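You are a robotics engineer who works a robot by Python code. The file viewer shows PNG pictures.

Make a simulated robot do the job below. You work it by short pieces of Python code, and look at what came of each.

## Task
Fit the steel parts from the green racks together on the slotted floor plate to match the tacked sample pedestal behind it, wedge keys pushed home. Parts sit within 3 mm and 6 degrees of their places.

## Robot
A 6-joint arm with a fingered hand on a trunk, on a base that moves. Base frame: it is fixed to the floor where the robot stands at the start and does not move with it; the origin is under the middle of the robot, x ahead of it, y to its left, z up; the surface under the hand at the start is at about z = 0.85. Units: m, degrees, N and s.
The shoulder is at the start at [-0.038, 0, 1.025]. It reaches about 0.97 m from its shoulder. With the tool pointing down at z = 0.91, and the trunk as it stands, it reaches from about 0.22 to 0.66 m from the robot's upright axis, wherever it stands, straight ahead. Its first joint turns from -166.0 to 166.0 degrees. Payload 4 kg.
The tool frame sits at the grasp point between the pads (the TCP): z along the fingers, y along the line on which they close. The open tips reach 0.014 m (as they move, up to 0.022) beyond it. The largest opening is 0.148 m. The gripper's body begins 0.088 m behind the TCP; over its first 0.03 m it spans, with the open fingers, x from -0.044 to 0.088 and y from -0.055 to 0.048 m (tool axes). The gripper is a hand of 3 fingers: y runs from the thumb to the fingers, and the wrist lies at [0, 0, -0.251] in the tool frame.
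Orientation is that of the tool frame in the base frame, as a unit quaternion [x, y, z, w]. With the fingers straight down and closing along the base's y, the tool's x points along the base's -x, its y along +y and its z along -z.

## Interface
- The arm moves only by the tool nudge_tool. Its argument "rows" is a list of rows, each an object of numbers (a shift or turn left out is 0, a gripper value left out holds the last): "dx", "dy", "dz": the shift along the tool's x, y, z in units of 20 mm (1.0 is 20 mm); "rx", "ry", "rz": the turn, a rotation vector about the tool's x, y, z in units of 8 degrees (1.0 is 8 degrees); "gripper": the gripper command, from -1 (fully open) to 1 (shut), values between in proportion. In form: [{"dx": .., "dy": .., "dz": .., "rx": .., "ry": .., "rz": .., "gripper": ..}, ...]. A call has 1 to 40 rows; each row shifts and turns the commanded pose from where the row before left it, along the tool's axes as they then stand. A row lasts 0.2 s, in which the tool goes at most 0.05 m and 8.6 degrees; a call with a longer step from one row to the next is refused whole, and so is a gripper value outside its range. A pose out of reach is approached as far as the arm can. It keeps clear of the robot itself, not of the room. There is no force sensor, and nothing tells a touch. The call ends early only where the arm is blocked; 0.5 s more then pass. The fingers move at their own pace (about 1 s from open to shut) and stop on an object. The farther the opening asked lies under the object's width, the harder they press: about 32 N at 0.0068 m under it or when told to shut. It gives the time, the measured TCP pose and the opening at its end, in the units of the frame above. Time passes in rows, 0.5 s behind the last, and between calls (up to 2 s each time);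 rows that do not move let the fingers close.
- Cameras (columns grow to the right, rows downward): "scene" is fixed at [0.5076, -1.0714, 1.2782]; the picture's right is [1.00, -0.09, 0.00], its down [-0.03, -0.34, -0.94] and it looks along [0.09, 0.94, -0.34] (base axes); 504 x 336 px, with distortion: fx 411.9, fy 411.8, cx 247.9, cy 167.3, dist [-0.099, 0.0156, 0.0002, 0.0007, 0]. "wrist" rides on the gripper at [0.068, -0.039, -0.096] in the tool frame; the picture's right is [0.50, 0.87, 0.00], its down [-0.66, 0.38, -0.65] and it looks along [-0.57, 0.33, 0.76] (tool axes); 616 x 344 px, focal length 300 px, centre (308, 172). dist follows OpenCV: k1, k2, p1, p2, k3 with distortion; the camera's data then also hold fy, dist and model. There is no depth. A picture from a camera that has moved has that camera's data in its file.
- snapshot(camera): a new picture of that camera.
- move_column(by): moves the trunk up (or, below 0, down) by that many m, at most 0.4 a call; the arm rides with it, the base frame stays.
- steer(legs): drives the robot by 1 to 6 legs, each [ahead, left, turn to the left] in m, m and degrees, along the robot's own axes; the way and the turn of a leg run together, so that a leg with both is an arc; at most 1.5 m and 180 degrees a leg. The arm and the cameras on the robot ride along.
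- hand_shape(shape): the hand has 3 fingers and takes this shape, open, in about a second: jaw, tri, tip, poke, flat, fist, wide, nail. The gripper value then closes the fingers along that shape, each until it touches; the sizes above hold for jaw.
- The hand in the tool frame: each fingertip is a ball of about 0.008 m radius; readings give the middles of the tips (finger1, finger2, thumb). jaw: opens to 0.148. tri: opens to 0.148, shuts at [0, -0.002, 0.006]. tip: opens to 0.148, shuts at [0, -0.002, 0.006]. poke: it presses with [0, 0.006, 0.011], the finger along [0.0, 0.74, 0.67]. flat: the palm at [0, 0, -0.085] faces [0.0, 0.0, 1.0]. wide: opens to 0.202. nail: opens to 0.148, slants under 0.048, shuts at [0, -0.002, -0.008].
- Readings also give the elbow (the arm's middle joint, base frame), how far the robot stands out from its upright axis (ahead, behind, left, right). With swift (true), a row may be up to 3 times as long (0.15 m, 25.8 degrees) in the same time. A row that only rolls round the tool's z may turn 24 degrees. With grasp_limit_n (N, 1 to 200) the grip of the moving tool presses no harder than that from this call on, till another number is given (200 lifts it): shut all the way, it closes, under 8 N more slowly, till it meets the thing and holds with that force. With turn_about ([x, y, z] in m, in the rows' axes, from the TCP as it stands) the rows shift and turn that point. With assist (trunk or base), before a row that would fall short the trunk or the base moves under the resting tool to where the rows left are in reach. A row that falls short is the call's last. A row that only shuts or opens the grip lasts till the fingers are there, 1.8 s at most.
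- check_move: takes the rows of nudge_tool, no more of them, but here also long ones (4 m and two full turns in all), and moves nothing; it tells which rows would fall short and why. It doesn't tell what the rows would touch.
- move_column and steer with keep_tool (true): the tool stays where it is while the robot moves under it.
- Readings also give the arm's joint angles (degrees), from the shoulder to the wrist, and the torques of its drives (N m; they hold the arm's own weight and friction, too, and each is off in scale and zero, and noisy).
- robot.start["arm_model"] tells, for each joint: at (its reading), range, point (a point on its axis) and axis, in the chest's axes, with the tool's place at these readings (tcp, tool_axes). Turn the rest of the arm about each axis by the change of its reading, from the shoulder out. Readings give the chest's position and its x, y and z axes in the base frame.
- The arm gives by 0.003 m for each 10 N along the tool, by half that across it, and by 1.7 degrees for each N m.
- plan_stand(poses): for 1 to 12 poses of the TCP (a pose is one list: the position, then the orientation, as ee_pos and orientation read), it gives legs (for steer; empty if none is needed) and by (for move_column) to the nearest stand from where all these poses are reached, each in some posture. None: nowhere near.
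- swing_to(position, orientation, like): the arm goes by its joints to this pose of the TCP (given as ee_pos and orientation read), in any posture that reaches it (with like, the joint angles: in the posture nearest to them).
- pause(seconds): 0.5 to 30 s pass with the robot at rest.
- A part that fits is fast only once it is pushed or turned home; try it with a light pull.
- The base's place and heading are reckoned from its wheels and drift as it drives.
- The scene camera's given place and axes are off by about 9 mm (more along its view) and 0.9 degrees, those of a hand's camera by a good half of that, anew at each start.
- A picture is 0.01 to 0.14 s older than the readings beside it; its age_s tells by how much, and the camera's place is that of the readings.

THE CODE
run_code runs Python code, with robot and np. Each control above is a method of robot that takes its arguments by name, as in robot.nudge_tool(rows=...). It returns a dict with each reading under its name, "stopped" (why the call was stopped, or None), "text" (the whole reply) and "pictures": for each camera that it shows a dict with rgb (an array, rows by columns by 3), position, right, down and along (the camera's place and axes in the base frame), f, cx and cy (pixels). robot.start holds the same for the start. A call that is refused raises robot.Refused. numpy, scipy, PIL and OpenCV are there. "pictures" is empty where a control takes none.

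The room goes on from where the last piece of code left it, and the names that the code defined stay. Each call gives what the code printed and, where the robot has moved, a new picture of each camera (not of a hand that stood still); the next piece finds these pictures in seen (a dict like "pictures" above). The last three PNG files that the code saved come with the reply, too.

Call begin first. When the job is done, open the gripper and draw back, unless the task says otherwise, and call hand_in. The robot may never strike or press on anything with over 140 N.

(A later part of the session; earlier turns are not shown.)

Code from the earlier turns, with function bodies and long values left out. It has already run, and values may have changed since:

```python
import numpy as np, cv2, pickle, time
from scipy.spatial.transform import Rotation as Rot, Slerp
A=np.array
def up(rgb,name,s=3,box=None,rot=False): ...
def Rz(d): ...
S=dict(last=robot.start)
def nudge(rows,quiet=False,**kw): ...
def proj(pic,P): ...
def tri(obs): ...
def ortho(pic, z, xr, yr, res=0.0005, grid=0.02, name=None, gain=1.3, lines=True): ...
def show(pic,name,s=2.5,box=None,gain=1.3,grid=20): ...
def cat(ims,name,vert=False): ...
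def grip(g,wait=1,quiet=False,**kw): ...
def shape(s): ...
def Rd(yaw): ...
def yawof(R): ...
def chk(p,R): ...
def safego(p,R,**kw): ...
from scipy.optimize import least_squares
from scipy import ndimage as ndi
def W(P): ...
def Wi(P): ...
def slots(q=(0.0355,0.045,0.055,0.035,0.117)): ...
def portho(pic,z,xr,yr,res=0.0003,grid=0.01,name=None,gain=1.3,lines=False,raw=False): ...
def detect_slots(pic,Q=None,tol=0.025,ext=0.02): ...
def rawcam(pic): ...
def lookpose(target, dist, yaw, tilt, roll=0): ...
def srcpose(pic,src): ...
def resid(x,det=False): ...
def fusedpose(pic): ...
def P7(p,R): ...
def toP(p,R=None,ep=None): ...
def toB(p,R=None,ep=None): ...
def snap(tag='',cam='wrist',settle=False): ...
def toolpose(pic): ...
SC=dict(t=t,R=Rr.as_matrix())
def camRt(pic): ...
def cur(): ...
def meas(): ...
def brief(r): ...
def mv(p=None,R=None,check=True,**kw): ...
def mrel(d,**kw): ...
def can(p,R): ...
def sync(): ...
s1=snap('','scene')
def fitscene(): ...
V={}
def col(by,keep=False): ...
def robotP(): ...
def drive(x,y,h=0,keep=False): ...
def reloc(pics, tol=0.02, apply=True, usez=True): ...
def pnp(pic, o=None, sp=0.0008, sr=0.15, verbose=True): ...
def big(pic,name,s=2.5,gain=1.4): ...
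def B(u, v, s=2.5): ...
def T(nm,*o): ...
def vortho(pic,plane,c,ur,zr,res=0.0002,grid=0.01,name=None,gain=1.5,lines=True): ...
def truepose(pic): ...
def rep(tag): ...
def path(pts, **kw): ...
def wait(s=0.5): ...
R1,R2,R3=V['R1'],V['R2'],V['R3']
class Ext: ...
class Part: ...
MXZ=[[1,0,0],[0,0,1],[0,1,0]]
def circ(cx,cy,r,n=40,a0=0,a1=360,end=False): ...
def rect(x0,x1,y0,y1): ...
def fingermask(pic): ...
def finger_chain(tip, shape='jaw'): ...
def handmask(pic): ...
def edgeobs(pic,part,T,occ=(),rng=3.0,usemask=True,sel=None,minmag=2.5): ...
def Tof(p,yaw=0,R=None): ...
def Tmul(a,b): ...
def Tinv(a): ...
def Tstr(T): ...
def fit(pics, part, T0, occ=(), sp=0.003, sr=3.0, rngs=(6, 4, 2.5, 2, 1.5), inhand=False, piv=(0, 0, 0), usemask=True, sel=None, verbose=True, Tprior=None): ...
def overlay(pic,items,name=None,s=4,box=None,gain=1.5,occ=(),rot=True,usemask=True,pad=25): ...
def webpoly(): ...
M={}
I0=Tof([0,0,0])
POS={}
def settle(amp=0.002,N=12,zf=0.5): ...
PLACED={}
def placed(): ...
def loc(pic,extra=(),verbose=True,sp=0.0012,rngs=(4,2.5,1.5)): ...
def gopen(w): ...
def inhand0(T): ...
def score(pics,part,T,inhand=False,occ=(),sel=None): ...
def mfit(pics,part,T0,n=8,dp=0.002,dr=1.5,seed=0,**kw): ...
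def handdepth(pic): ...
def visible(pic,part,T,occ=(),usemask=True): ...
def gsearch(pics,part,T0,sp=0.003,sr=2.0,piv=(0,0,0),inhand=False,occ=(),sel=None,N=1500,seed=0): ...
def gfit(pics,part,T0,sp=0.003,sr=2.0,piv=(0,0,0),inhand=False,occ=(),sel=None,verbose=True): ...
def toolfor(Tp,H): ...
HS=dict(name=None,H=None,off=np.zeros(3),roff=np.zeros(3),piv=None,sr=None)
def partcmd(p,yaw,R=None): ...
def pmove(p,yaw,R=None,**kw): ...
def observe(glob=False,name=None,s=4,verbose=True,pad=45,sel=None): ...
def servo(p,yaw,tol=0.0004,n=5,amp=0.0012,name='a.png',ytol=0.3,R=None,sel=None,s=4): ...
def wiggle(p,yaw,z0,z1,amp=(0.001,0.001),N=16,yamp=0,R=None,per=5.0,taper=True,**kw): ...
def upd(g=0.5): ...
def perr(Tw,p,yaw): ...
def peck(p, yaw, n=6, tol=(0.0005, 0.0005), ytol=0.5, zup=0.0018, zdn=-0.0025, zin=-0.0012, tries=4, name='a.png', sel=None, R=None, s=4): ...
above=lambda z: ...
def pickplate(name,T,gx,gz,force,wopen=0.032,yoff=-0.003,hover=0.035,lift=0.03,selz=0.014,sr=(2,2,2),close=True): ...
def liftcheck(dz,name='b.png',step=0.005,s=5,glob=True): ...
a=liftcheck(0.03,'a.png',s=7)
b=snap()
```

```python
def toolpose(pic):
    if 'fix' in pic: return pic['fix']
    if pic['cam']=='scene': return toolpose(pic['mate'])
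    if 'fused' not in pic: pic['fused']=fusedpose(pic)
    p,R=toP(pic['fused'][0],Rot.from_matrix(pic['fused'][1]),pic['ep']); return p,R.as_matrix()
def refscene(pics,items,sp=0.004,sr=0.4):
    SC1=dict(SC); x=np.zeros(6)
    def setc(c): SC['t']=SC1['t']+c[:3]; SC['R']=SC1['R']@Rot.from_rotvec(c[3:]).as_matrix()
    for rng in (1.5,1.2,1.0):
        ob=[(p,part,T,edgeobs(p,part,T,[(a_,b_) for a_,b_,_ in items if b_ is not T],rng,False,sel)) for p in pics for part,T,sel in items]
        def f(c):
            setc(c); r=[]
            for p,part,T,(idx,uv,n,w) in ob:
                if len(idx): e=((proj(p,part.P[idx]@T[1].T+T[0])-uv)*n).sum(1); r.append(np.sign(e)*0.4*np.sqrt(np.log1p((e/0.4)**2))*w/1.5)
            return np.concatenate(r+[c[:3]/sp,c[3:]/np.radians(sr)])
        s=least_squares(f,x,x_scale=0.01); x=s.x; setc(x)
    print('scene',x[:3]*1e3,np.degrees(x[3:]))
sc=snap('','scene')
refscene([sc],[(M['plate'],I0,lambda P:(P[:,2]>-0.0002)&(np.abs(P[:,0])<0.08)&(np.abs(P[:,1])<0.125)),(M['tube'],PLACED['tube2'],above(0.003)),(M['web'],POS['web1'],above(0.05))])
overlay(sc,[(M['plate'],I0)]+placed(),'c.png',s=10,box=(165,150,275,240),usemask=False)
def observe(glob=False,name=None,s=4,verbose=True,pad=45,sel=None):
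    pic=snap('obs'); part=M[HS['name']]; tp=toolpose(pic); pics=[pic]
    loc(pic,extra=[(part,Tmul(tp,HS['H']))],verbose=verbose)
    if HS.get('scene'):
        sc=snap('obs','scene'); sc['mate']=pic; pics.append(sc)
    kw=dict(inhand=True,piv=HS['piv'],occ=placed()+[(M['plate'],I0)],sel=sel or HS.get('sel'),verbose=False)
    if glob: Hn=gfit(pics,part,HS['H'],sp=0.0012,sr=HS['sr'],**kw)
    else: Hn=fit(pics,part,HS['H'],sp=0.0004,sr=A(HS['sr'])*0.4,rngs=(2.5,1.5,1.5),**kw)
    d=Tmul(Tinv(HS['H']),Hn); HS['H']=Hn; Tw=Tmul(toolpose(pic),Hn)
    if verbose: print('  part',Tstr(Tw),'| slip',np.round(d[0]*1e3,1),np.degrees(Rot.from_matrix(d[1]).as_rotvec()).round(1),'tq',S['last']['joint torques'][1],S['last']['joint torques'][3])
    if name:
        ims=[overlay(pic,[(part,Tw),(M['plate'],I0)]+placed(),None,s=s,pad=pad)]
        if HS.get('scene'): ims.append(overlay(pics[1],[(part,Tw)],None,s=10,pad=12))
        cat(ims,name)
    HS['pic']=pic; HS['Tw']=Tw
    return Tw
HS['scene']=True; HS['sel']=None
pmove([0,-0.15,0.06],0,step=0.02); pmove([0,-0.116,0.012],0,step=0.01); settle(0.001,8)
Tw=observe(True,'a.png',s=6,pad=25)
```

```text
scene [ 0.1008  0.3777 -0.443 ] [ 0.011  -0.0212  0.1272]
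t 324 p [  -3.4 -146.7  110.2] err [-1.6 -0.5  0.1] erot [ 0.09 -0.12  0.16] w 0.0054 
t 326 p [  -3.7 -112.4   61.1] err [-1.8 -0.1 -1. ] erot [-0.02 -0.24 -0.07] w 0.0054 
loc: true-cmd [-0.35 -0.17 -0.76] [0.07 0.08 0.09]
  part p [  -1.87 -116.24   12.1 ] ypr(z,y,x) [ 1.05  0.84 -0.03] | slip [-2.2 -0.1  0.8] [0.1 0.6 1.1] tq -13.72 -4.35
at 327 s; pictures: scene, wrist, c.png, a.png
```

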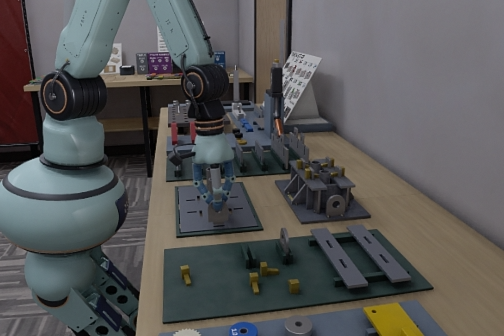

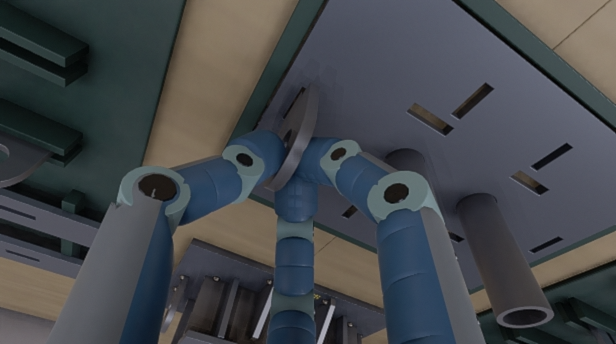

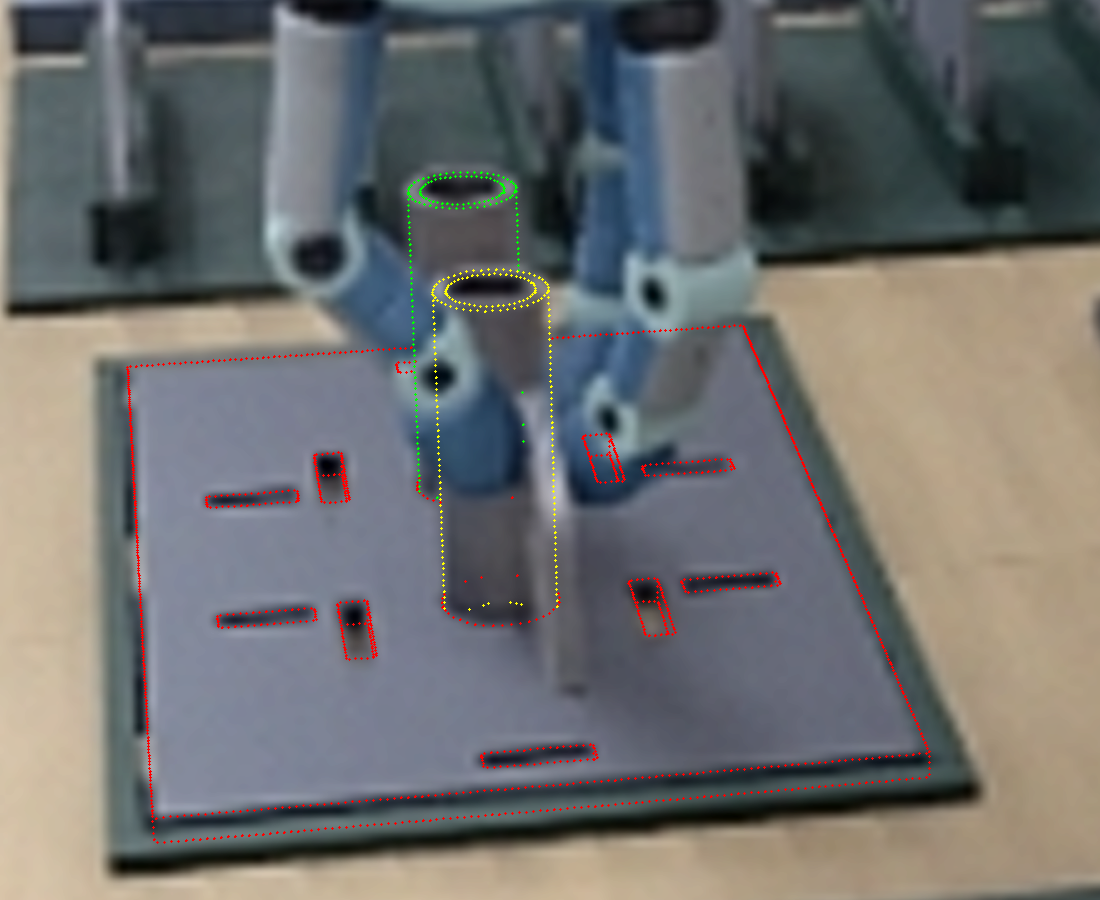

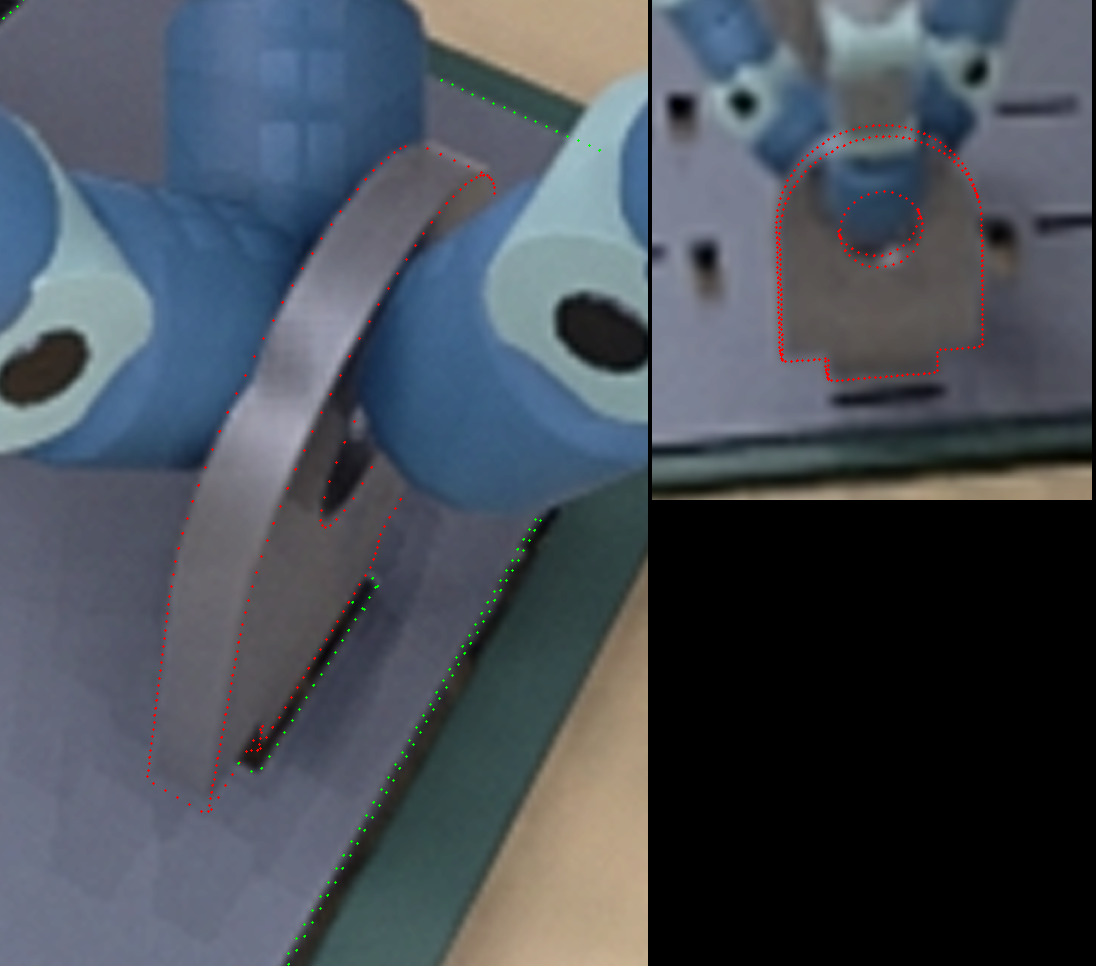

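```python
def finger_chain(tip,shape='jaw'):
    tip=A(tip,float); r=np.hypot(tip[0],tip[1]); z=A([0,0,1.])
    e=min((A([0.866,0.5,0]),A([-0.866,0.5,0]),A([0,-1.,0])),key=lambda e:-(e@tip)); r=e@tip; lat=tip-e*r; lat[2]=0
    rr=np.interp(r,[0.008,0.0165,0.026,0.045,0.082,0.106],[0.028,0.035,0.042,0.054,0.081,0.098]); zz=np.interp(r,[0.008,0.026,0.045,0.082,0.106],[-0.007,-0.010,-0.014,-0.018,-0.031])
    r2=np.interp(r,[0.008,0.0165,0.026,0.045,0.082,0.106],[0.043,0.049,0.054,0.058,0.066,0.076]); z2=np.interp(r,[0.008,0.082,0.106],[-0.040,-0.046,-0.055])
    return [tip,e*rr+z*zz+0.85*lat,e*r2+z*z2+0.55*lat,e*0.038+z*-0.095]
def handspheres(tips):
    L=[]
    for tip in tips:
        ch=finger_chain(tip)
        for a_,b_,ra,rb in zip(ch[:-1],ch[1:],(0.0088,0.009,0.0105),(0.009,0.0105,0.0105)):
            for t in np.linspace(0,1,12): L.append(np.r_[a_+t*(b_-a_),ra+t*(rb-ra)])
    return A(L)
def handdepth(pic):
    D=np.full(pic['rgb'].shape[:2],9.0,np.float32); Ls=handspheres(pic['state']['fingertips'])
    tp,Rm=toolpose(pic); Rc,t=camRt(pic); Pw=Ls[:,:3]@Rm.T+tp; z=((Pw-t)@Rc)[:,2]; uv=proj(pic,Pw)
    for i in np.argsort(-z):
        if z[i]>0.015: cv2.circle(D,(int(round(uv[i,0])),int(round(uv[i,1]))),int(pic['f']*Ls[i,3]/z[i])+2,float(z[i]),-1)
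    im=cv2.GaussianBlur(pic['rgb'],(3,3),0).astype(float)+1; r,g,b=im[...,0],im[...,1],im[...,2]
    m=((b/r>1.55)&(b/g>1.2)&(b>25)); m=ndi.binary_opening(m,iterations=1); m=ndi.binary_dilation(m,iterations=2 if pic['cam']=='wrist' else 1)
    Dn=cv2.erode(D,np.ones((21,21) if pic['cam']=='wrist' else (7,7),np.uint8))
    return np.where(m&(D>8),Dn,D)
def visible(pic,part,T,occ=(),usemask=True):
    Rc,t=camRt(pic); p,R=T; cam=R.T@(t-p)
    v=cam-part.P; f1=(v*part.N1).sum(1)>0; f2=(v*part.N2).sum(1)>0
    sil=f1^f2; ok=sil|(f1&f2&part.SH); idx=np.nonzero(ok)[0]
    Pw=part.P[idx]@R.T+p; uv=proj(pic,Pw); H_,Wd=pic['rgb'].shape[:2]
    k=(uv[:,0]>4)&(uv[:,1]>4)&(uv[:,0]<Wd-5)&(uv[:,1]<H_-5); idx,Pw,uv=idx[k],Pw[k],uv[k]
    if len(idx)==0: return idx,sil[idx]
    k=~part.hits(cam,part.P[idx])
    for op,(po,Ro) in occ: k&=~op.hits(Ro.T@(t-po),(Pw-po)@Ro)
    if usemask and (pic['cam']=='wrist' or 'mate' in pic):
        if 'hd' not in pic: pic['hd']=handdepth(pic)
        k&=pic['hd'][np.round(uv[:,1]).astype(int),np.round(uv[:,0]).astype(int)]>((Pw-t)@Rc)[:,2]+0.002
    if pic['cam']=='scene': k&=sil[idx]
    return idx[k],sil[idx[k]]
M['lug']=Part([Ext([[[-22,0],[-12,0],[-12,-4],[-10.5,-5.5],[10.5,-5.5],[12,-4],[12,0],[22,0]]+circ(0,30,22,25,0,180,True),circ(0,30,9,32)],-3,3,MXZ)],sp=0.0012)
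ok=peck([0,-0.116,0.0055],0,n=3,tol=(0.0007,0.0004),ytol=1.0,s=6)
a=HS['pic']; m=a['hd']<8; im=a['rgb'].copy(); im[m^ndi.binary_erosion(m)]=(255,0,0); up(im,'b.png',2,rot=True)
```

```text
up 0 0 [-0.62 -0.54  1.15] [-0.01  0.03  0.2 ]
 up 0 1 [-0.37 -0.76  0.82] [ 0.08 -0.03  0.25]
 up 0 2 [ 0.04 -0.97  1.02] [ 0.11 -0.01 -0.21]
 up 0 3 [ 0.66 -0.54  1.35] [ 0.09 -0.12 -0.15]
DOWN 0 [-0.33  0.6  -1.91] [-0.56 -0.38  0.07] tq -13.54
at 331 s; pictures: scene, wrist, a.png, b.png
```

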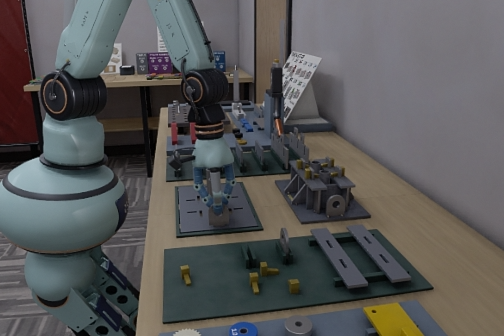

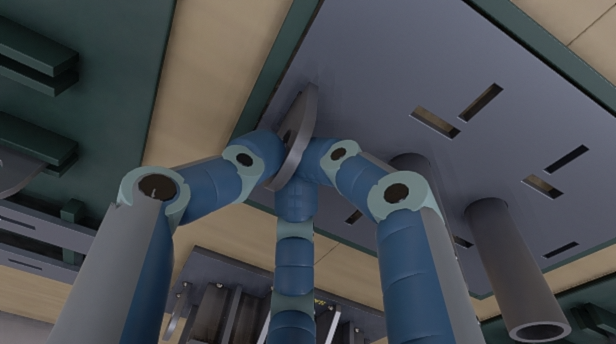

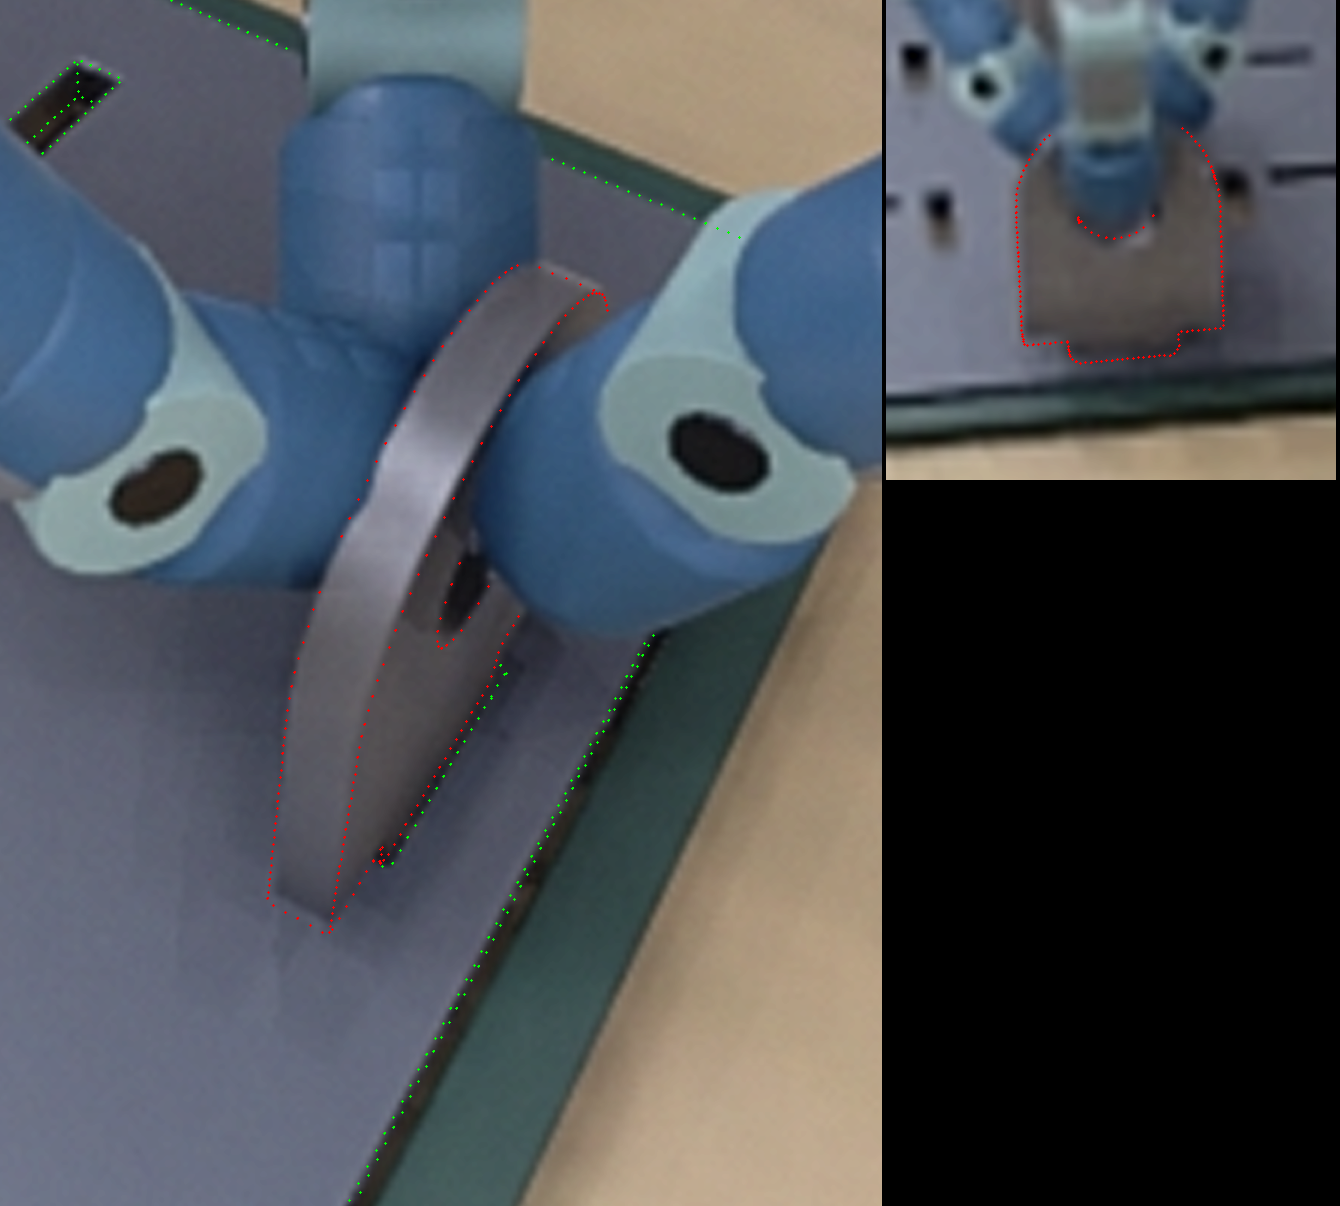

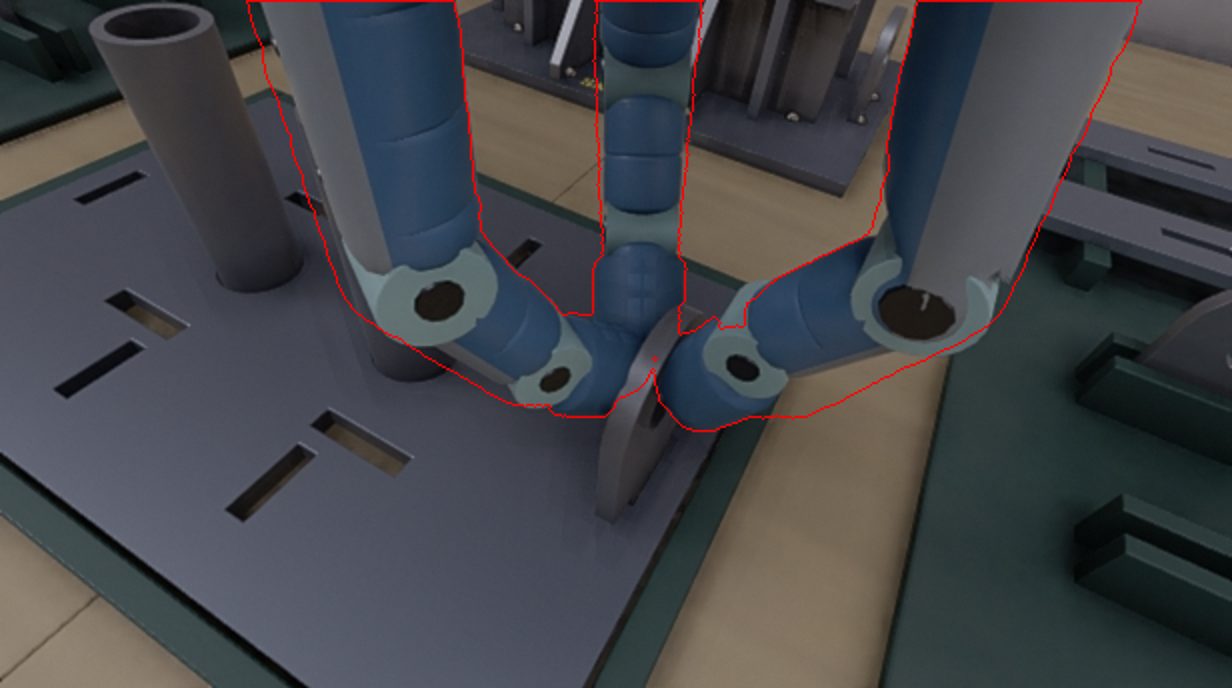

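```python
wiggle([0,-0.116],0,0.003,-0.001,(0.0004,0.0004),8)
Tw=observe(True,'a.png',s=6,pad=25)
```

```text
loc: true-cmd [-0.9  -0.2  -1.46] [-0.09  0.03  0.11]
  part p [   0.25 -115.51   -0.32] ypr(z,y,x) [ 0.4  -0.7  -1.16] | slip [ 0.3 -0.5  0.5] [-0.6 -0.7  0.3] tq -13.26 -2.62
at 333 s; pictures: scene, wrist, a.png
```

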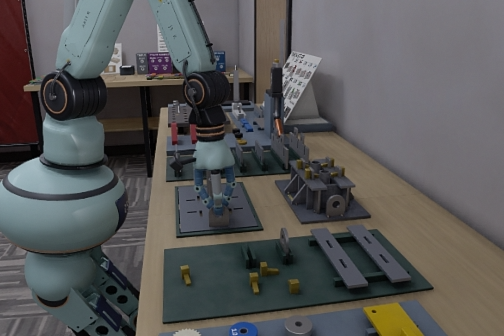

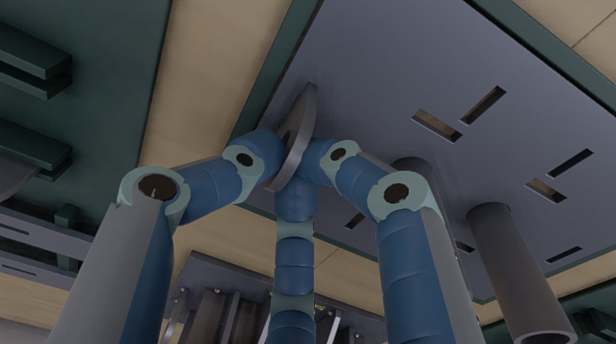

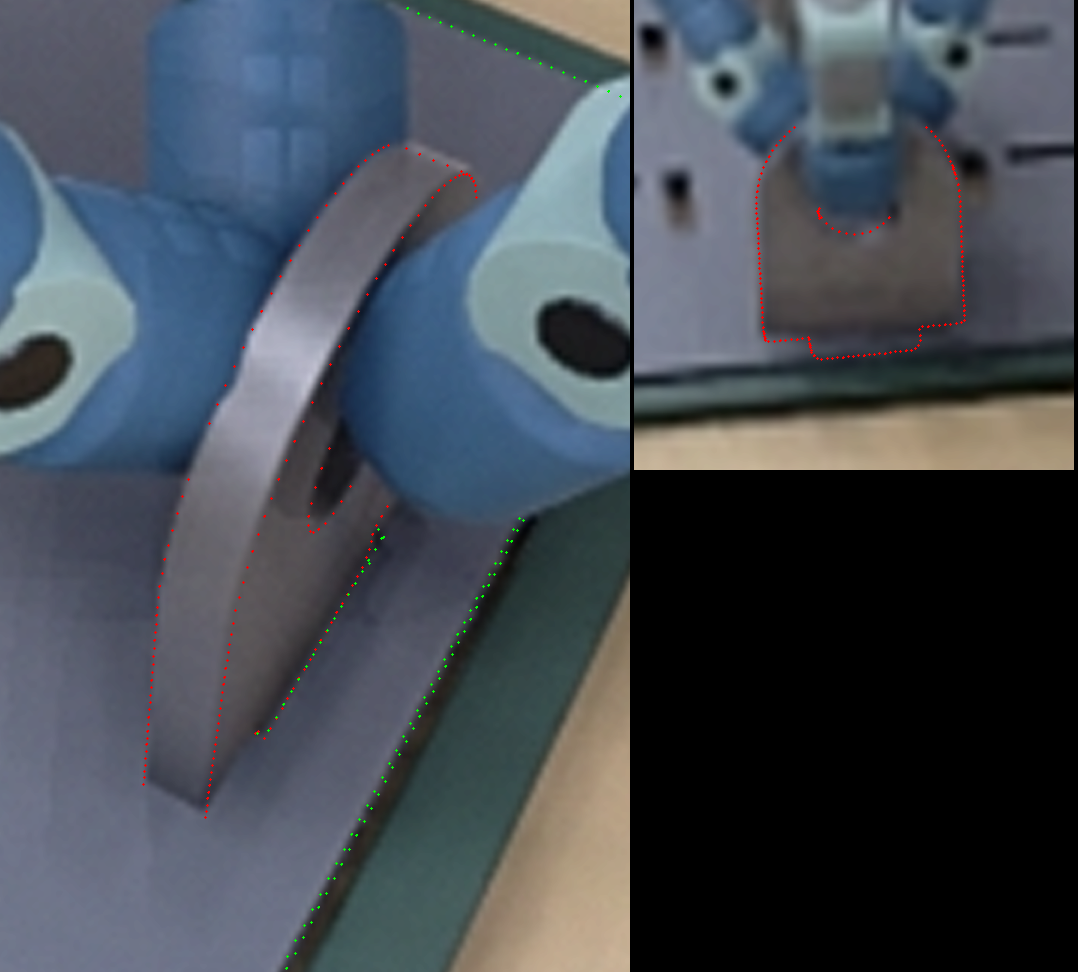

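```python
def release(key,Tnom,w=(0.014,0.028),dz=0.035,name='b.png',s=5):
    for x_ in w: grip(gopen(x_),quiet=True)
    mrel([0,0,dz],step=0.008); part=M[HS['name']]
    a=snap(); loc(a,extra=[(part,Tnom)]); sc=snap('','scene'); sc['mate']=a
    T_=fit([a,sc] if HS.get('scene') else [a],part,Tnom,sp=0.001,sr=1.5,occ=placed()+[(M['plate'],I0)],rngs=(4,2.5,1.5),sel=above(0.0005))
    overlay(a,[(part,T_),(M['plate'],I0)]+placed(),name,s=s,pad=40); PLACED[key]=Tnom
    return T_
release('lug1',Tof([0,-0.116,0],0))
mrel([0,0,0.04]); mv([0.08,-0.23,0.125],-90,step=0.02)
HS['yaw']=-90; pickplate('lug',POS['lug2'],0,0.0435,6,yoff=-0.002)
a=liftcheck(0.03,'c.png',s=5)
```

```text
t 336 p [  -3.2 -111.9   84.2] err [-3.5 -1.4 -0.4] erot [-0.26  0.04 -0.14] w 0.0292 
loc: true-cmd [-2.99  0.08 -1.69] [-0.06  0.03  0.17]
fit p [  -0.19 -115.83    0.15] ypr(z,y,x) [-0.23 -0.25  0.04] n [189, 141] rms 0.17 sd [0.4  0.18 0.3 ] [0.27 0.84 0.23]
t 337 p [  -3.3 -110.7  125.6] err [-3.6 -0.2  1. ] erot [-0.26  0.04 -0.14] w 0.0292 
t 340 p [  80.4 -231.4  125.6] err [ 0.4 -1.4  0.6] erot [-0.01 -0.32 -0.21] w 0.0292 
t 342 p [ 111.3 -260.5   91.8] err [-0.4 -0.4  2.4] erot [ 0.07 -0.25 -0.28] w 0.0329 
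fit p [ 109.95 -259.55    4.87] ypr(z,y,x) [-90.06   0.75   0.08] n [144] rms 0.13 sd [0.46 0.22 0.61] [0.44 0.49 0.37]
t 345 p [ 111.9 -261.    54.5] err [-0.  -0.8  0.1] erot [ 0.07 -0.25  0.01] w 0.0329 
grip point in tool [-0.3 -0.1  5.5]
g 1 w 0.0135 tips [[0.0081, 0.0057, 0.0039], [-0.0091, 0.0062, 0.0039], [0.0004, -0.0114, 0.0056]] None
fit p [ 0.05 -0.66 50.13] ypr(z,y,x) [-179.81   -0.87 -176.65] n [106] rms 0.13 sd [0.85 0.29 0.83] [0.59 1.57 0.48]
t 352 p [ 110.5 -262.    84.1] err [-1.4 -1.8 -0.3] erot [-0.1  -0.4   0.01] w 0.0 
fit p [ 7.51 -2.69 53.12] ypr(z,y,x) [ 175.69   -5.13 -174.7 ] n [120] rms 0.35 sd [0.94 0.31 1.3 ] [0.34 1.41 0.45]
[[0.007, 0.0045, 0.005], [-0.0079, 0.0043, 0.006], [-0.0004, -0.0058, 0.007]] [1.25, -20.73, -1.42, -5.68, 0.15, 0.07, 0.07]
at 351 s; pictures: scene, wrist, b.png, a.png, c.png
```

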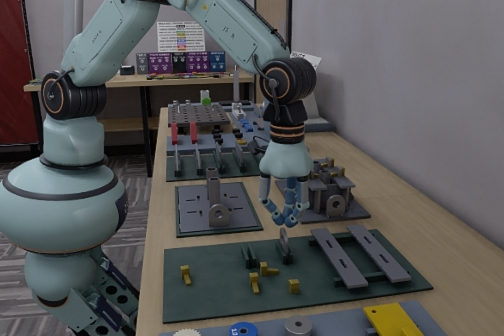

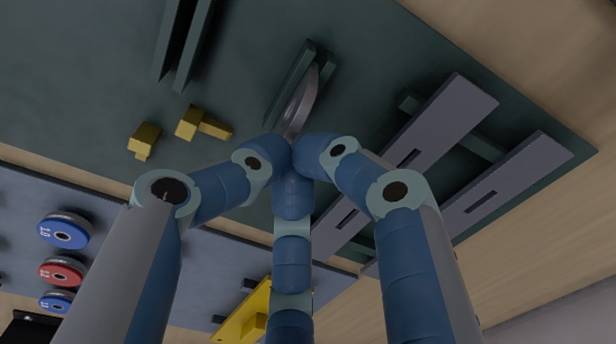

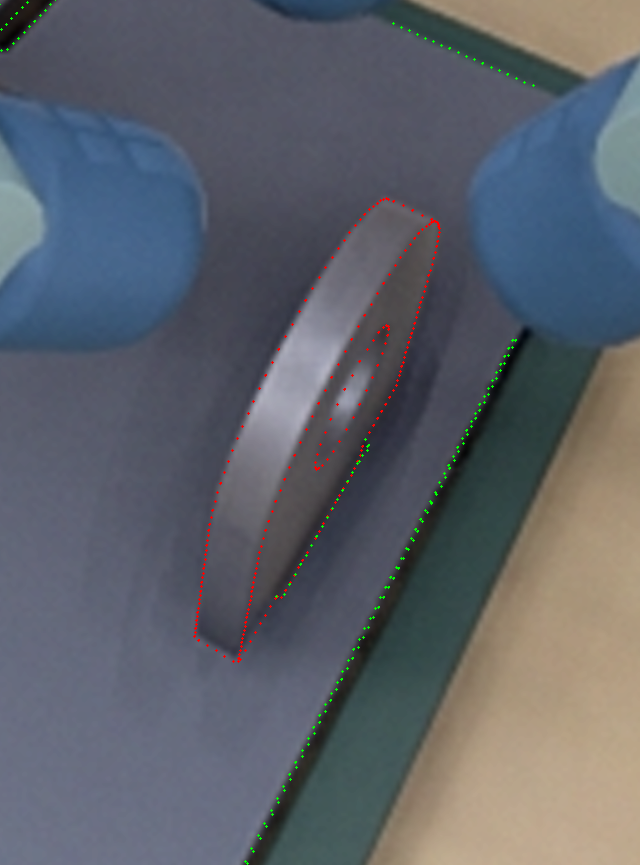

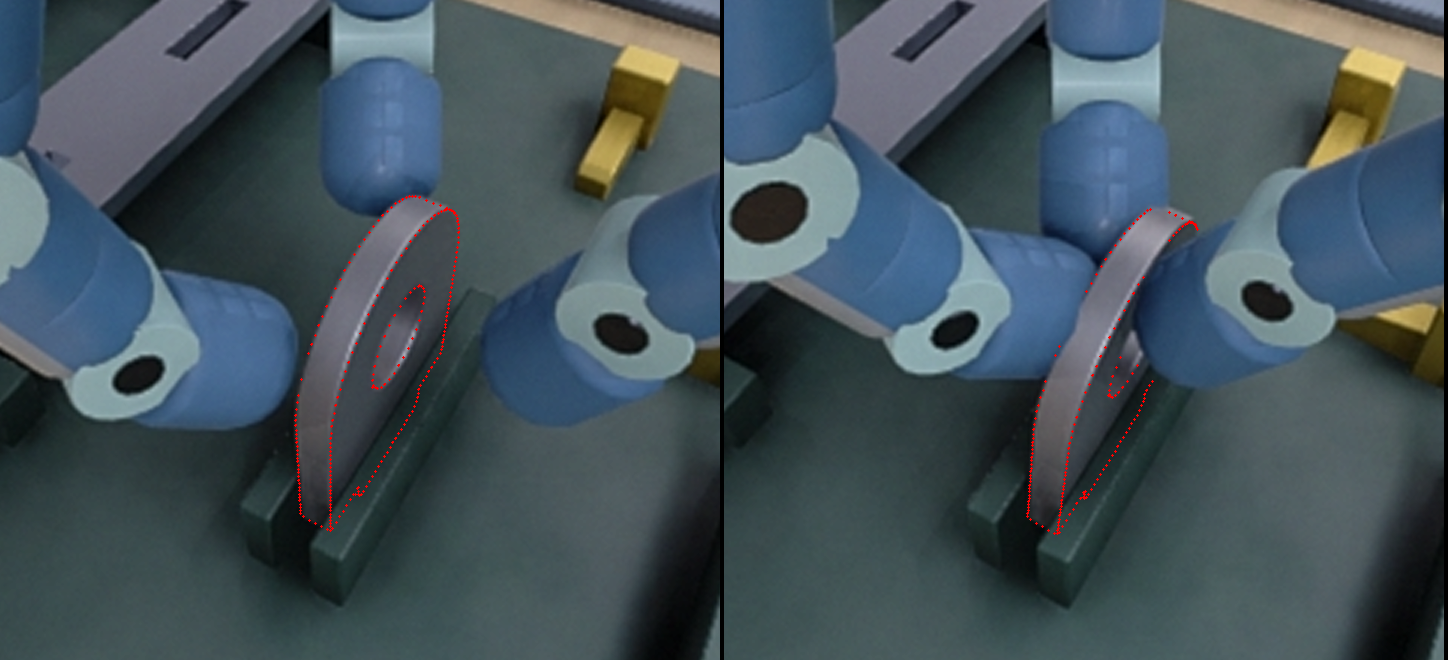

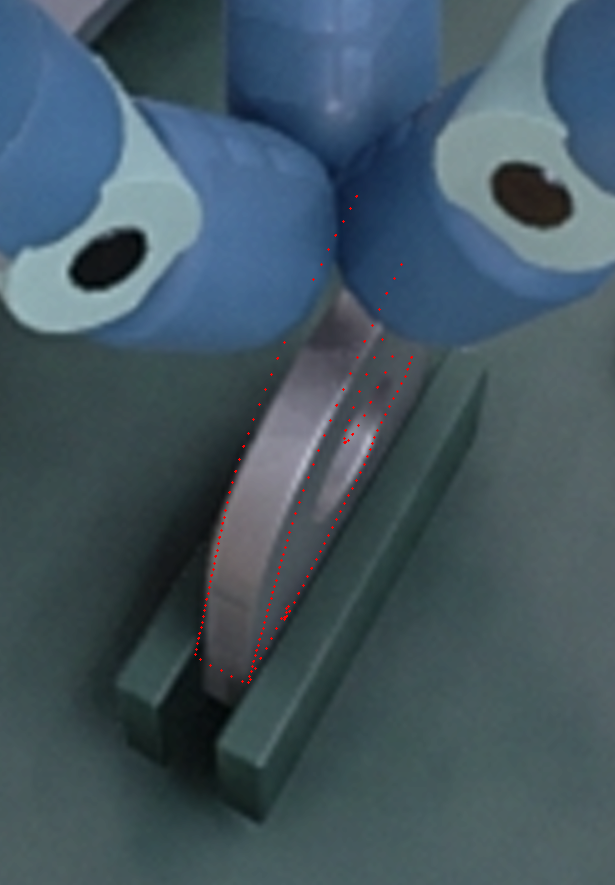

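```python
def closeon(force,maxwait=8):
    r=grip(1,wait=2,grasp_limit_n=force,quiet=True)
    for i in range(maxwait):
        w=r['gripper_width']; r=nudge([dict(dx=0)]*2)
        if abs(r['gripper_width']-w)<0.0005: break
    print('closed w',r['gripper_width'],r['fingertips']); return r
def pickplate(name,T,gx,gz,force,wopen=0.032,yoff=-0.003,hover=0.035,selz=0.014,sr=(2,2,2),close=True,box=(180,40,420,260)):
    part=M[name]; yaw=Rot.from_matrix(T[1]).as_euler('ZYX',degrees=True)[0]
    yaw=yaw+360*np.round((HS['yaw']-yaw)/360)
    def tcp(T): return T[0]+T[1]@A([gx,0,gz])+Rz(yaw).apply([0,-yoff,0.006])
    grip(gopen(wopen),quiet=True,grasp_limit_n=20)
    mv(tcp(T)+[0,0,hover],yaw,step=0.015); settle(0.0015,8); a=snap()
    T=fit([a],part,T,sp=[0.0015,0.0015,0.0007],sr=[2,0.5,0.5],piv=(0,0,gz),sel=above(selz),rngs=(5,4,2.5,1.5))
    yaw=yaw+((Rot.from_matrix(T[1]).as_euler('ZYX',degrees=True)[0]-yaw+180)%360-180)
    mv(tcp(T),yaw,step=0.008); settle(0.001,8)
    for k in range(4):
        a=snap()
        T=fit([a],part,T,sp=[0.001,0.001,0.001],sr=[0.5,0.3,0.3],piv=(0,0,gz),sel=above(selz),rngs=(4,2.5,1.5),verbose=False)
        H=Tmul(Tinv(toolpose(a)),T); g=H[0]+H[1]@A([gx,0,gz]); print('grip point in tool',np.round(g*1e3,1))
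        e=g-[0,yoff,0.006]
        if abs(e[1])<0.0009 and abs(e[0])<0.0015 and abs(e[2])<0.0015: break
        mrel(toolpose(a)[1]@e*0.8,n=2,quiet=True)
    HS.update(name=name,H=H,piv=(gx,0,gz),sr=list(sr))
    i0=overlay(a,[(part,T)],None,s=720/(box[2]-box[0]),box=box)
    if not close: i0.save('a.png'); return
    grip(gopen(0.018),quiet=True); closeon(force)
    a=snap(); H=gfit([a],part,H,sp=0.0012,sr=sr,piv=HS['piv'],inhand=True,sel=above(selz)); i1=overlay(a,[(part,Tmul(toolpose(a),H))],None,s=720/(box[2]-box[0]),box=box)
    HS['H']=H
    cat([i0,i1],'a.png')
pickplate('lug',POS['lug2'],0,0.0425,8)
a=liftcheck(0.02,'c.png',s=5,step=0.004)
```

```text
t 353 p [ 111.3 -261.3   87.6] err [-1.3 -1.3 -0.8] erot [ 0.07 -0.25 -0.12] w 0.0306 
fit p [ 110.41 -260.36    4.73] ypr(z,y,x) [-89.97   0.72   2.75] n [153] rms 0.16 sd [0.49 0.19 0.61] [0.41 0.49 0.32]
t 357 p [ 109.8 -262.2   53.3] err [-1.5 -1.3  0.1] erot [ 0.07 -0.25  0.08] w 0.0306 
grip point in tool [-0.8 -1.8  6.5]
grip point in tool [-0.3 -2.6  5. ]
closed w 0.008 [[0.0045, 0.0043, 0.0051], [-0.0065, 0.0054, 0.0041], [-0.0006, -0.013, 0.0054]]
fit p [-0.94 -0.85 47.92] ypr(z,y,x) [-179.83    0.04 -175.88] n [115] rms 0.15 sd [0.78 0.25 0.75] [0.55 1.62 0.36]
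t 364 p [ 110.7 -262.3   72.3] err [-1.6 -0.7 -0.6] erot [-0.01 -0.32  0.08] w 0.008 
fit p [ 0.77 -2.35 47.44] ypr(z,y,x) [ 179.78   -1.43 -177.07] n [190] rms 0.18 sd [0.69 0.2  0.64] [0.19 0.83 0.27]
[[0.0054, 0.0033, 0.0054], [-0.0065, 0.0044, 0.0051], [-0.0006, -0.013, 0.0054]] [0.7, -21.38, -1.44, -6.06, 0.08, 0.17, 0.13]
at 364 s; pictures: scene, wrist, a.png, c.png
```

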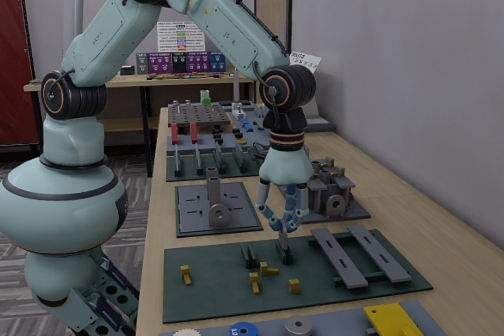

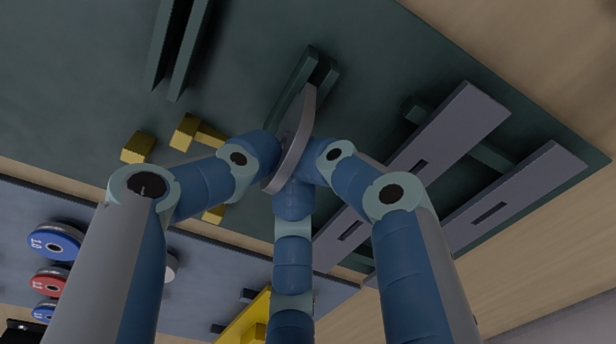

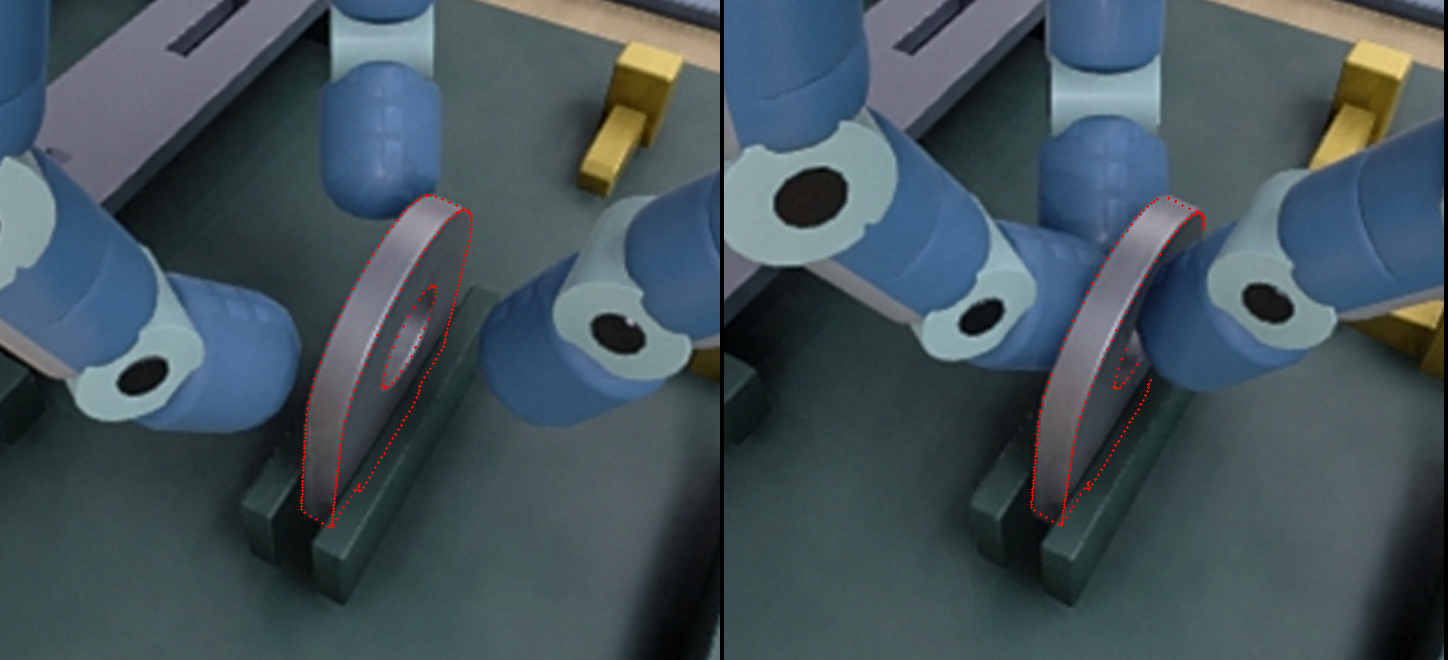

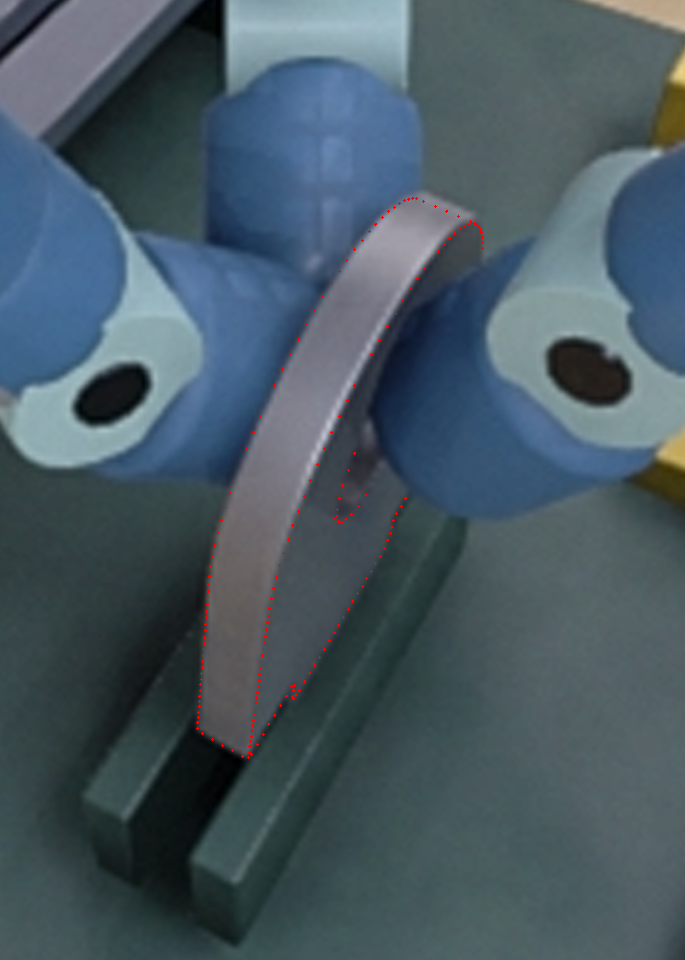

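```python
mv([0.11,-0.26,0.16],step=0.012)
pmove([0.07,0.116,0.11],-180,step=0.02); pmove([0.07,0.116,0.015],-180,step=0.012); settle(0.001,8)
Tw=observe(True,'b.png',s=5,pad=25); upd(0.7)
pmove([0.0,0.116,0.012],-180,step=0.01); settle(0.001,8); observe(False)
ok=peck([0,0.116,0.0055],-180,n=4,tol=(0.0007,0.0004),ytol=1.0,s=5)
```

```text
t 366 p [ 106.9 -259.5  160.8] err [-3.1  0.5  0.8] erot [-0.18 -0.32  0.  ] w 0.008 
t 370 p [ 71.6 114.4 157.7] err [ 0.4  1.5 -1.2] erot [ 0.06 -0.07  0.12] w 0.008 
t 372 p [ 71.3 112.   63. ] err [ 0.1 -0.9 -0.9] erot [ 0.29 -0.08  0.  ] w 0.008 
loc: true-cmd [-2.13 -0.89 -2.41] [0.09 0.04 0.1 ]
  part p [ 69.64 117.32  15.72] ypr(z,y,x) [-179.46   -0.41   -0.31] | slip [-0.9 -0.6  1.6] [-0.3 -0.4  0.5] tq -14.7 -4.63
t 376 p [ -2.  112.3  58.3] err [-2.9  0.2 -1.6] erot [0.01 0.25 0.18] w 0.008 
loc: true-cmd [-2.1  -0.34 -3.37] [ 0.   -0.05  0.16]
  part p [ -0.29 116.59  10.83] ypr(z,y,x) [-179.88   -0.05    0.27] | slip [-0.  -0.   0.1] [-0.  -0.1  0. ] tq -12.48 -3.84
 up 0 0 [ 1.18 -0.63  2.32] [ 0.44 -0.18  0.1 ]
 up 0 1 [-0.09 -0.03  1.61] [ 0.09 -0.13  0.06]
DOWN 0 [-0.11  0.08 -2.78] [ 0.2  -0.4   0.21] tq -12.32
at 380 s; pictures: scene, wrist, b.png, a.png
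```

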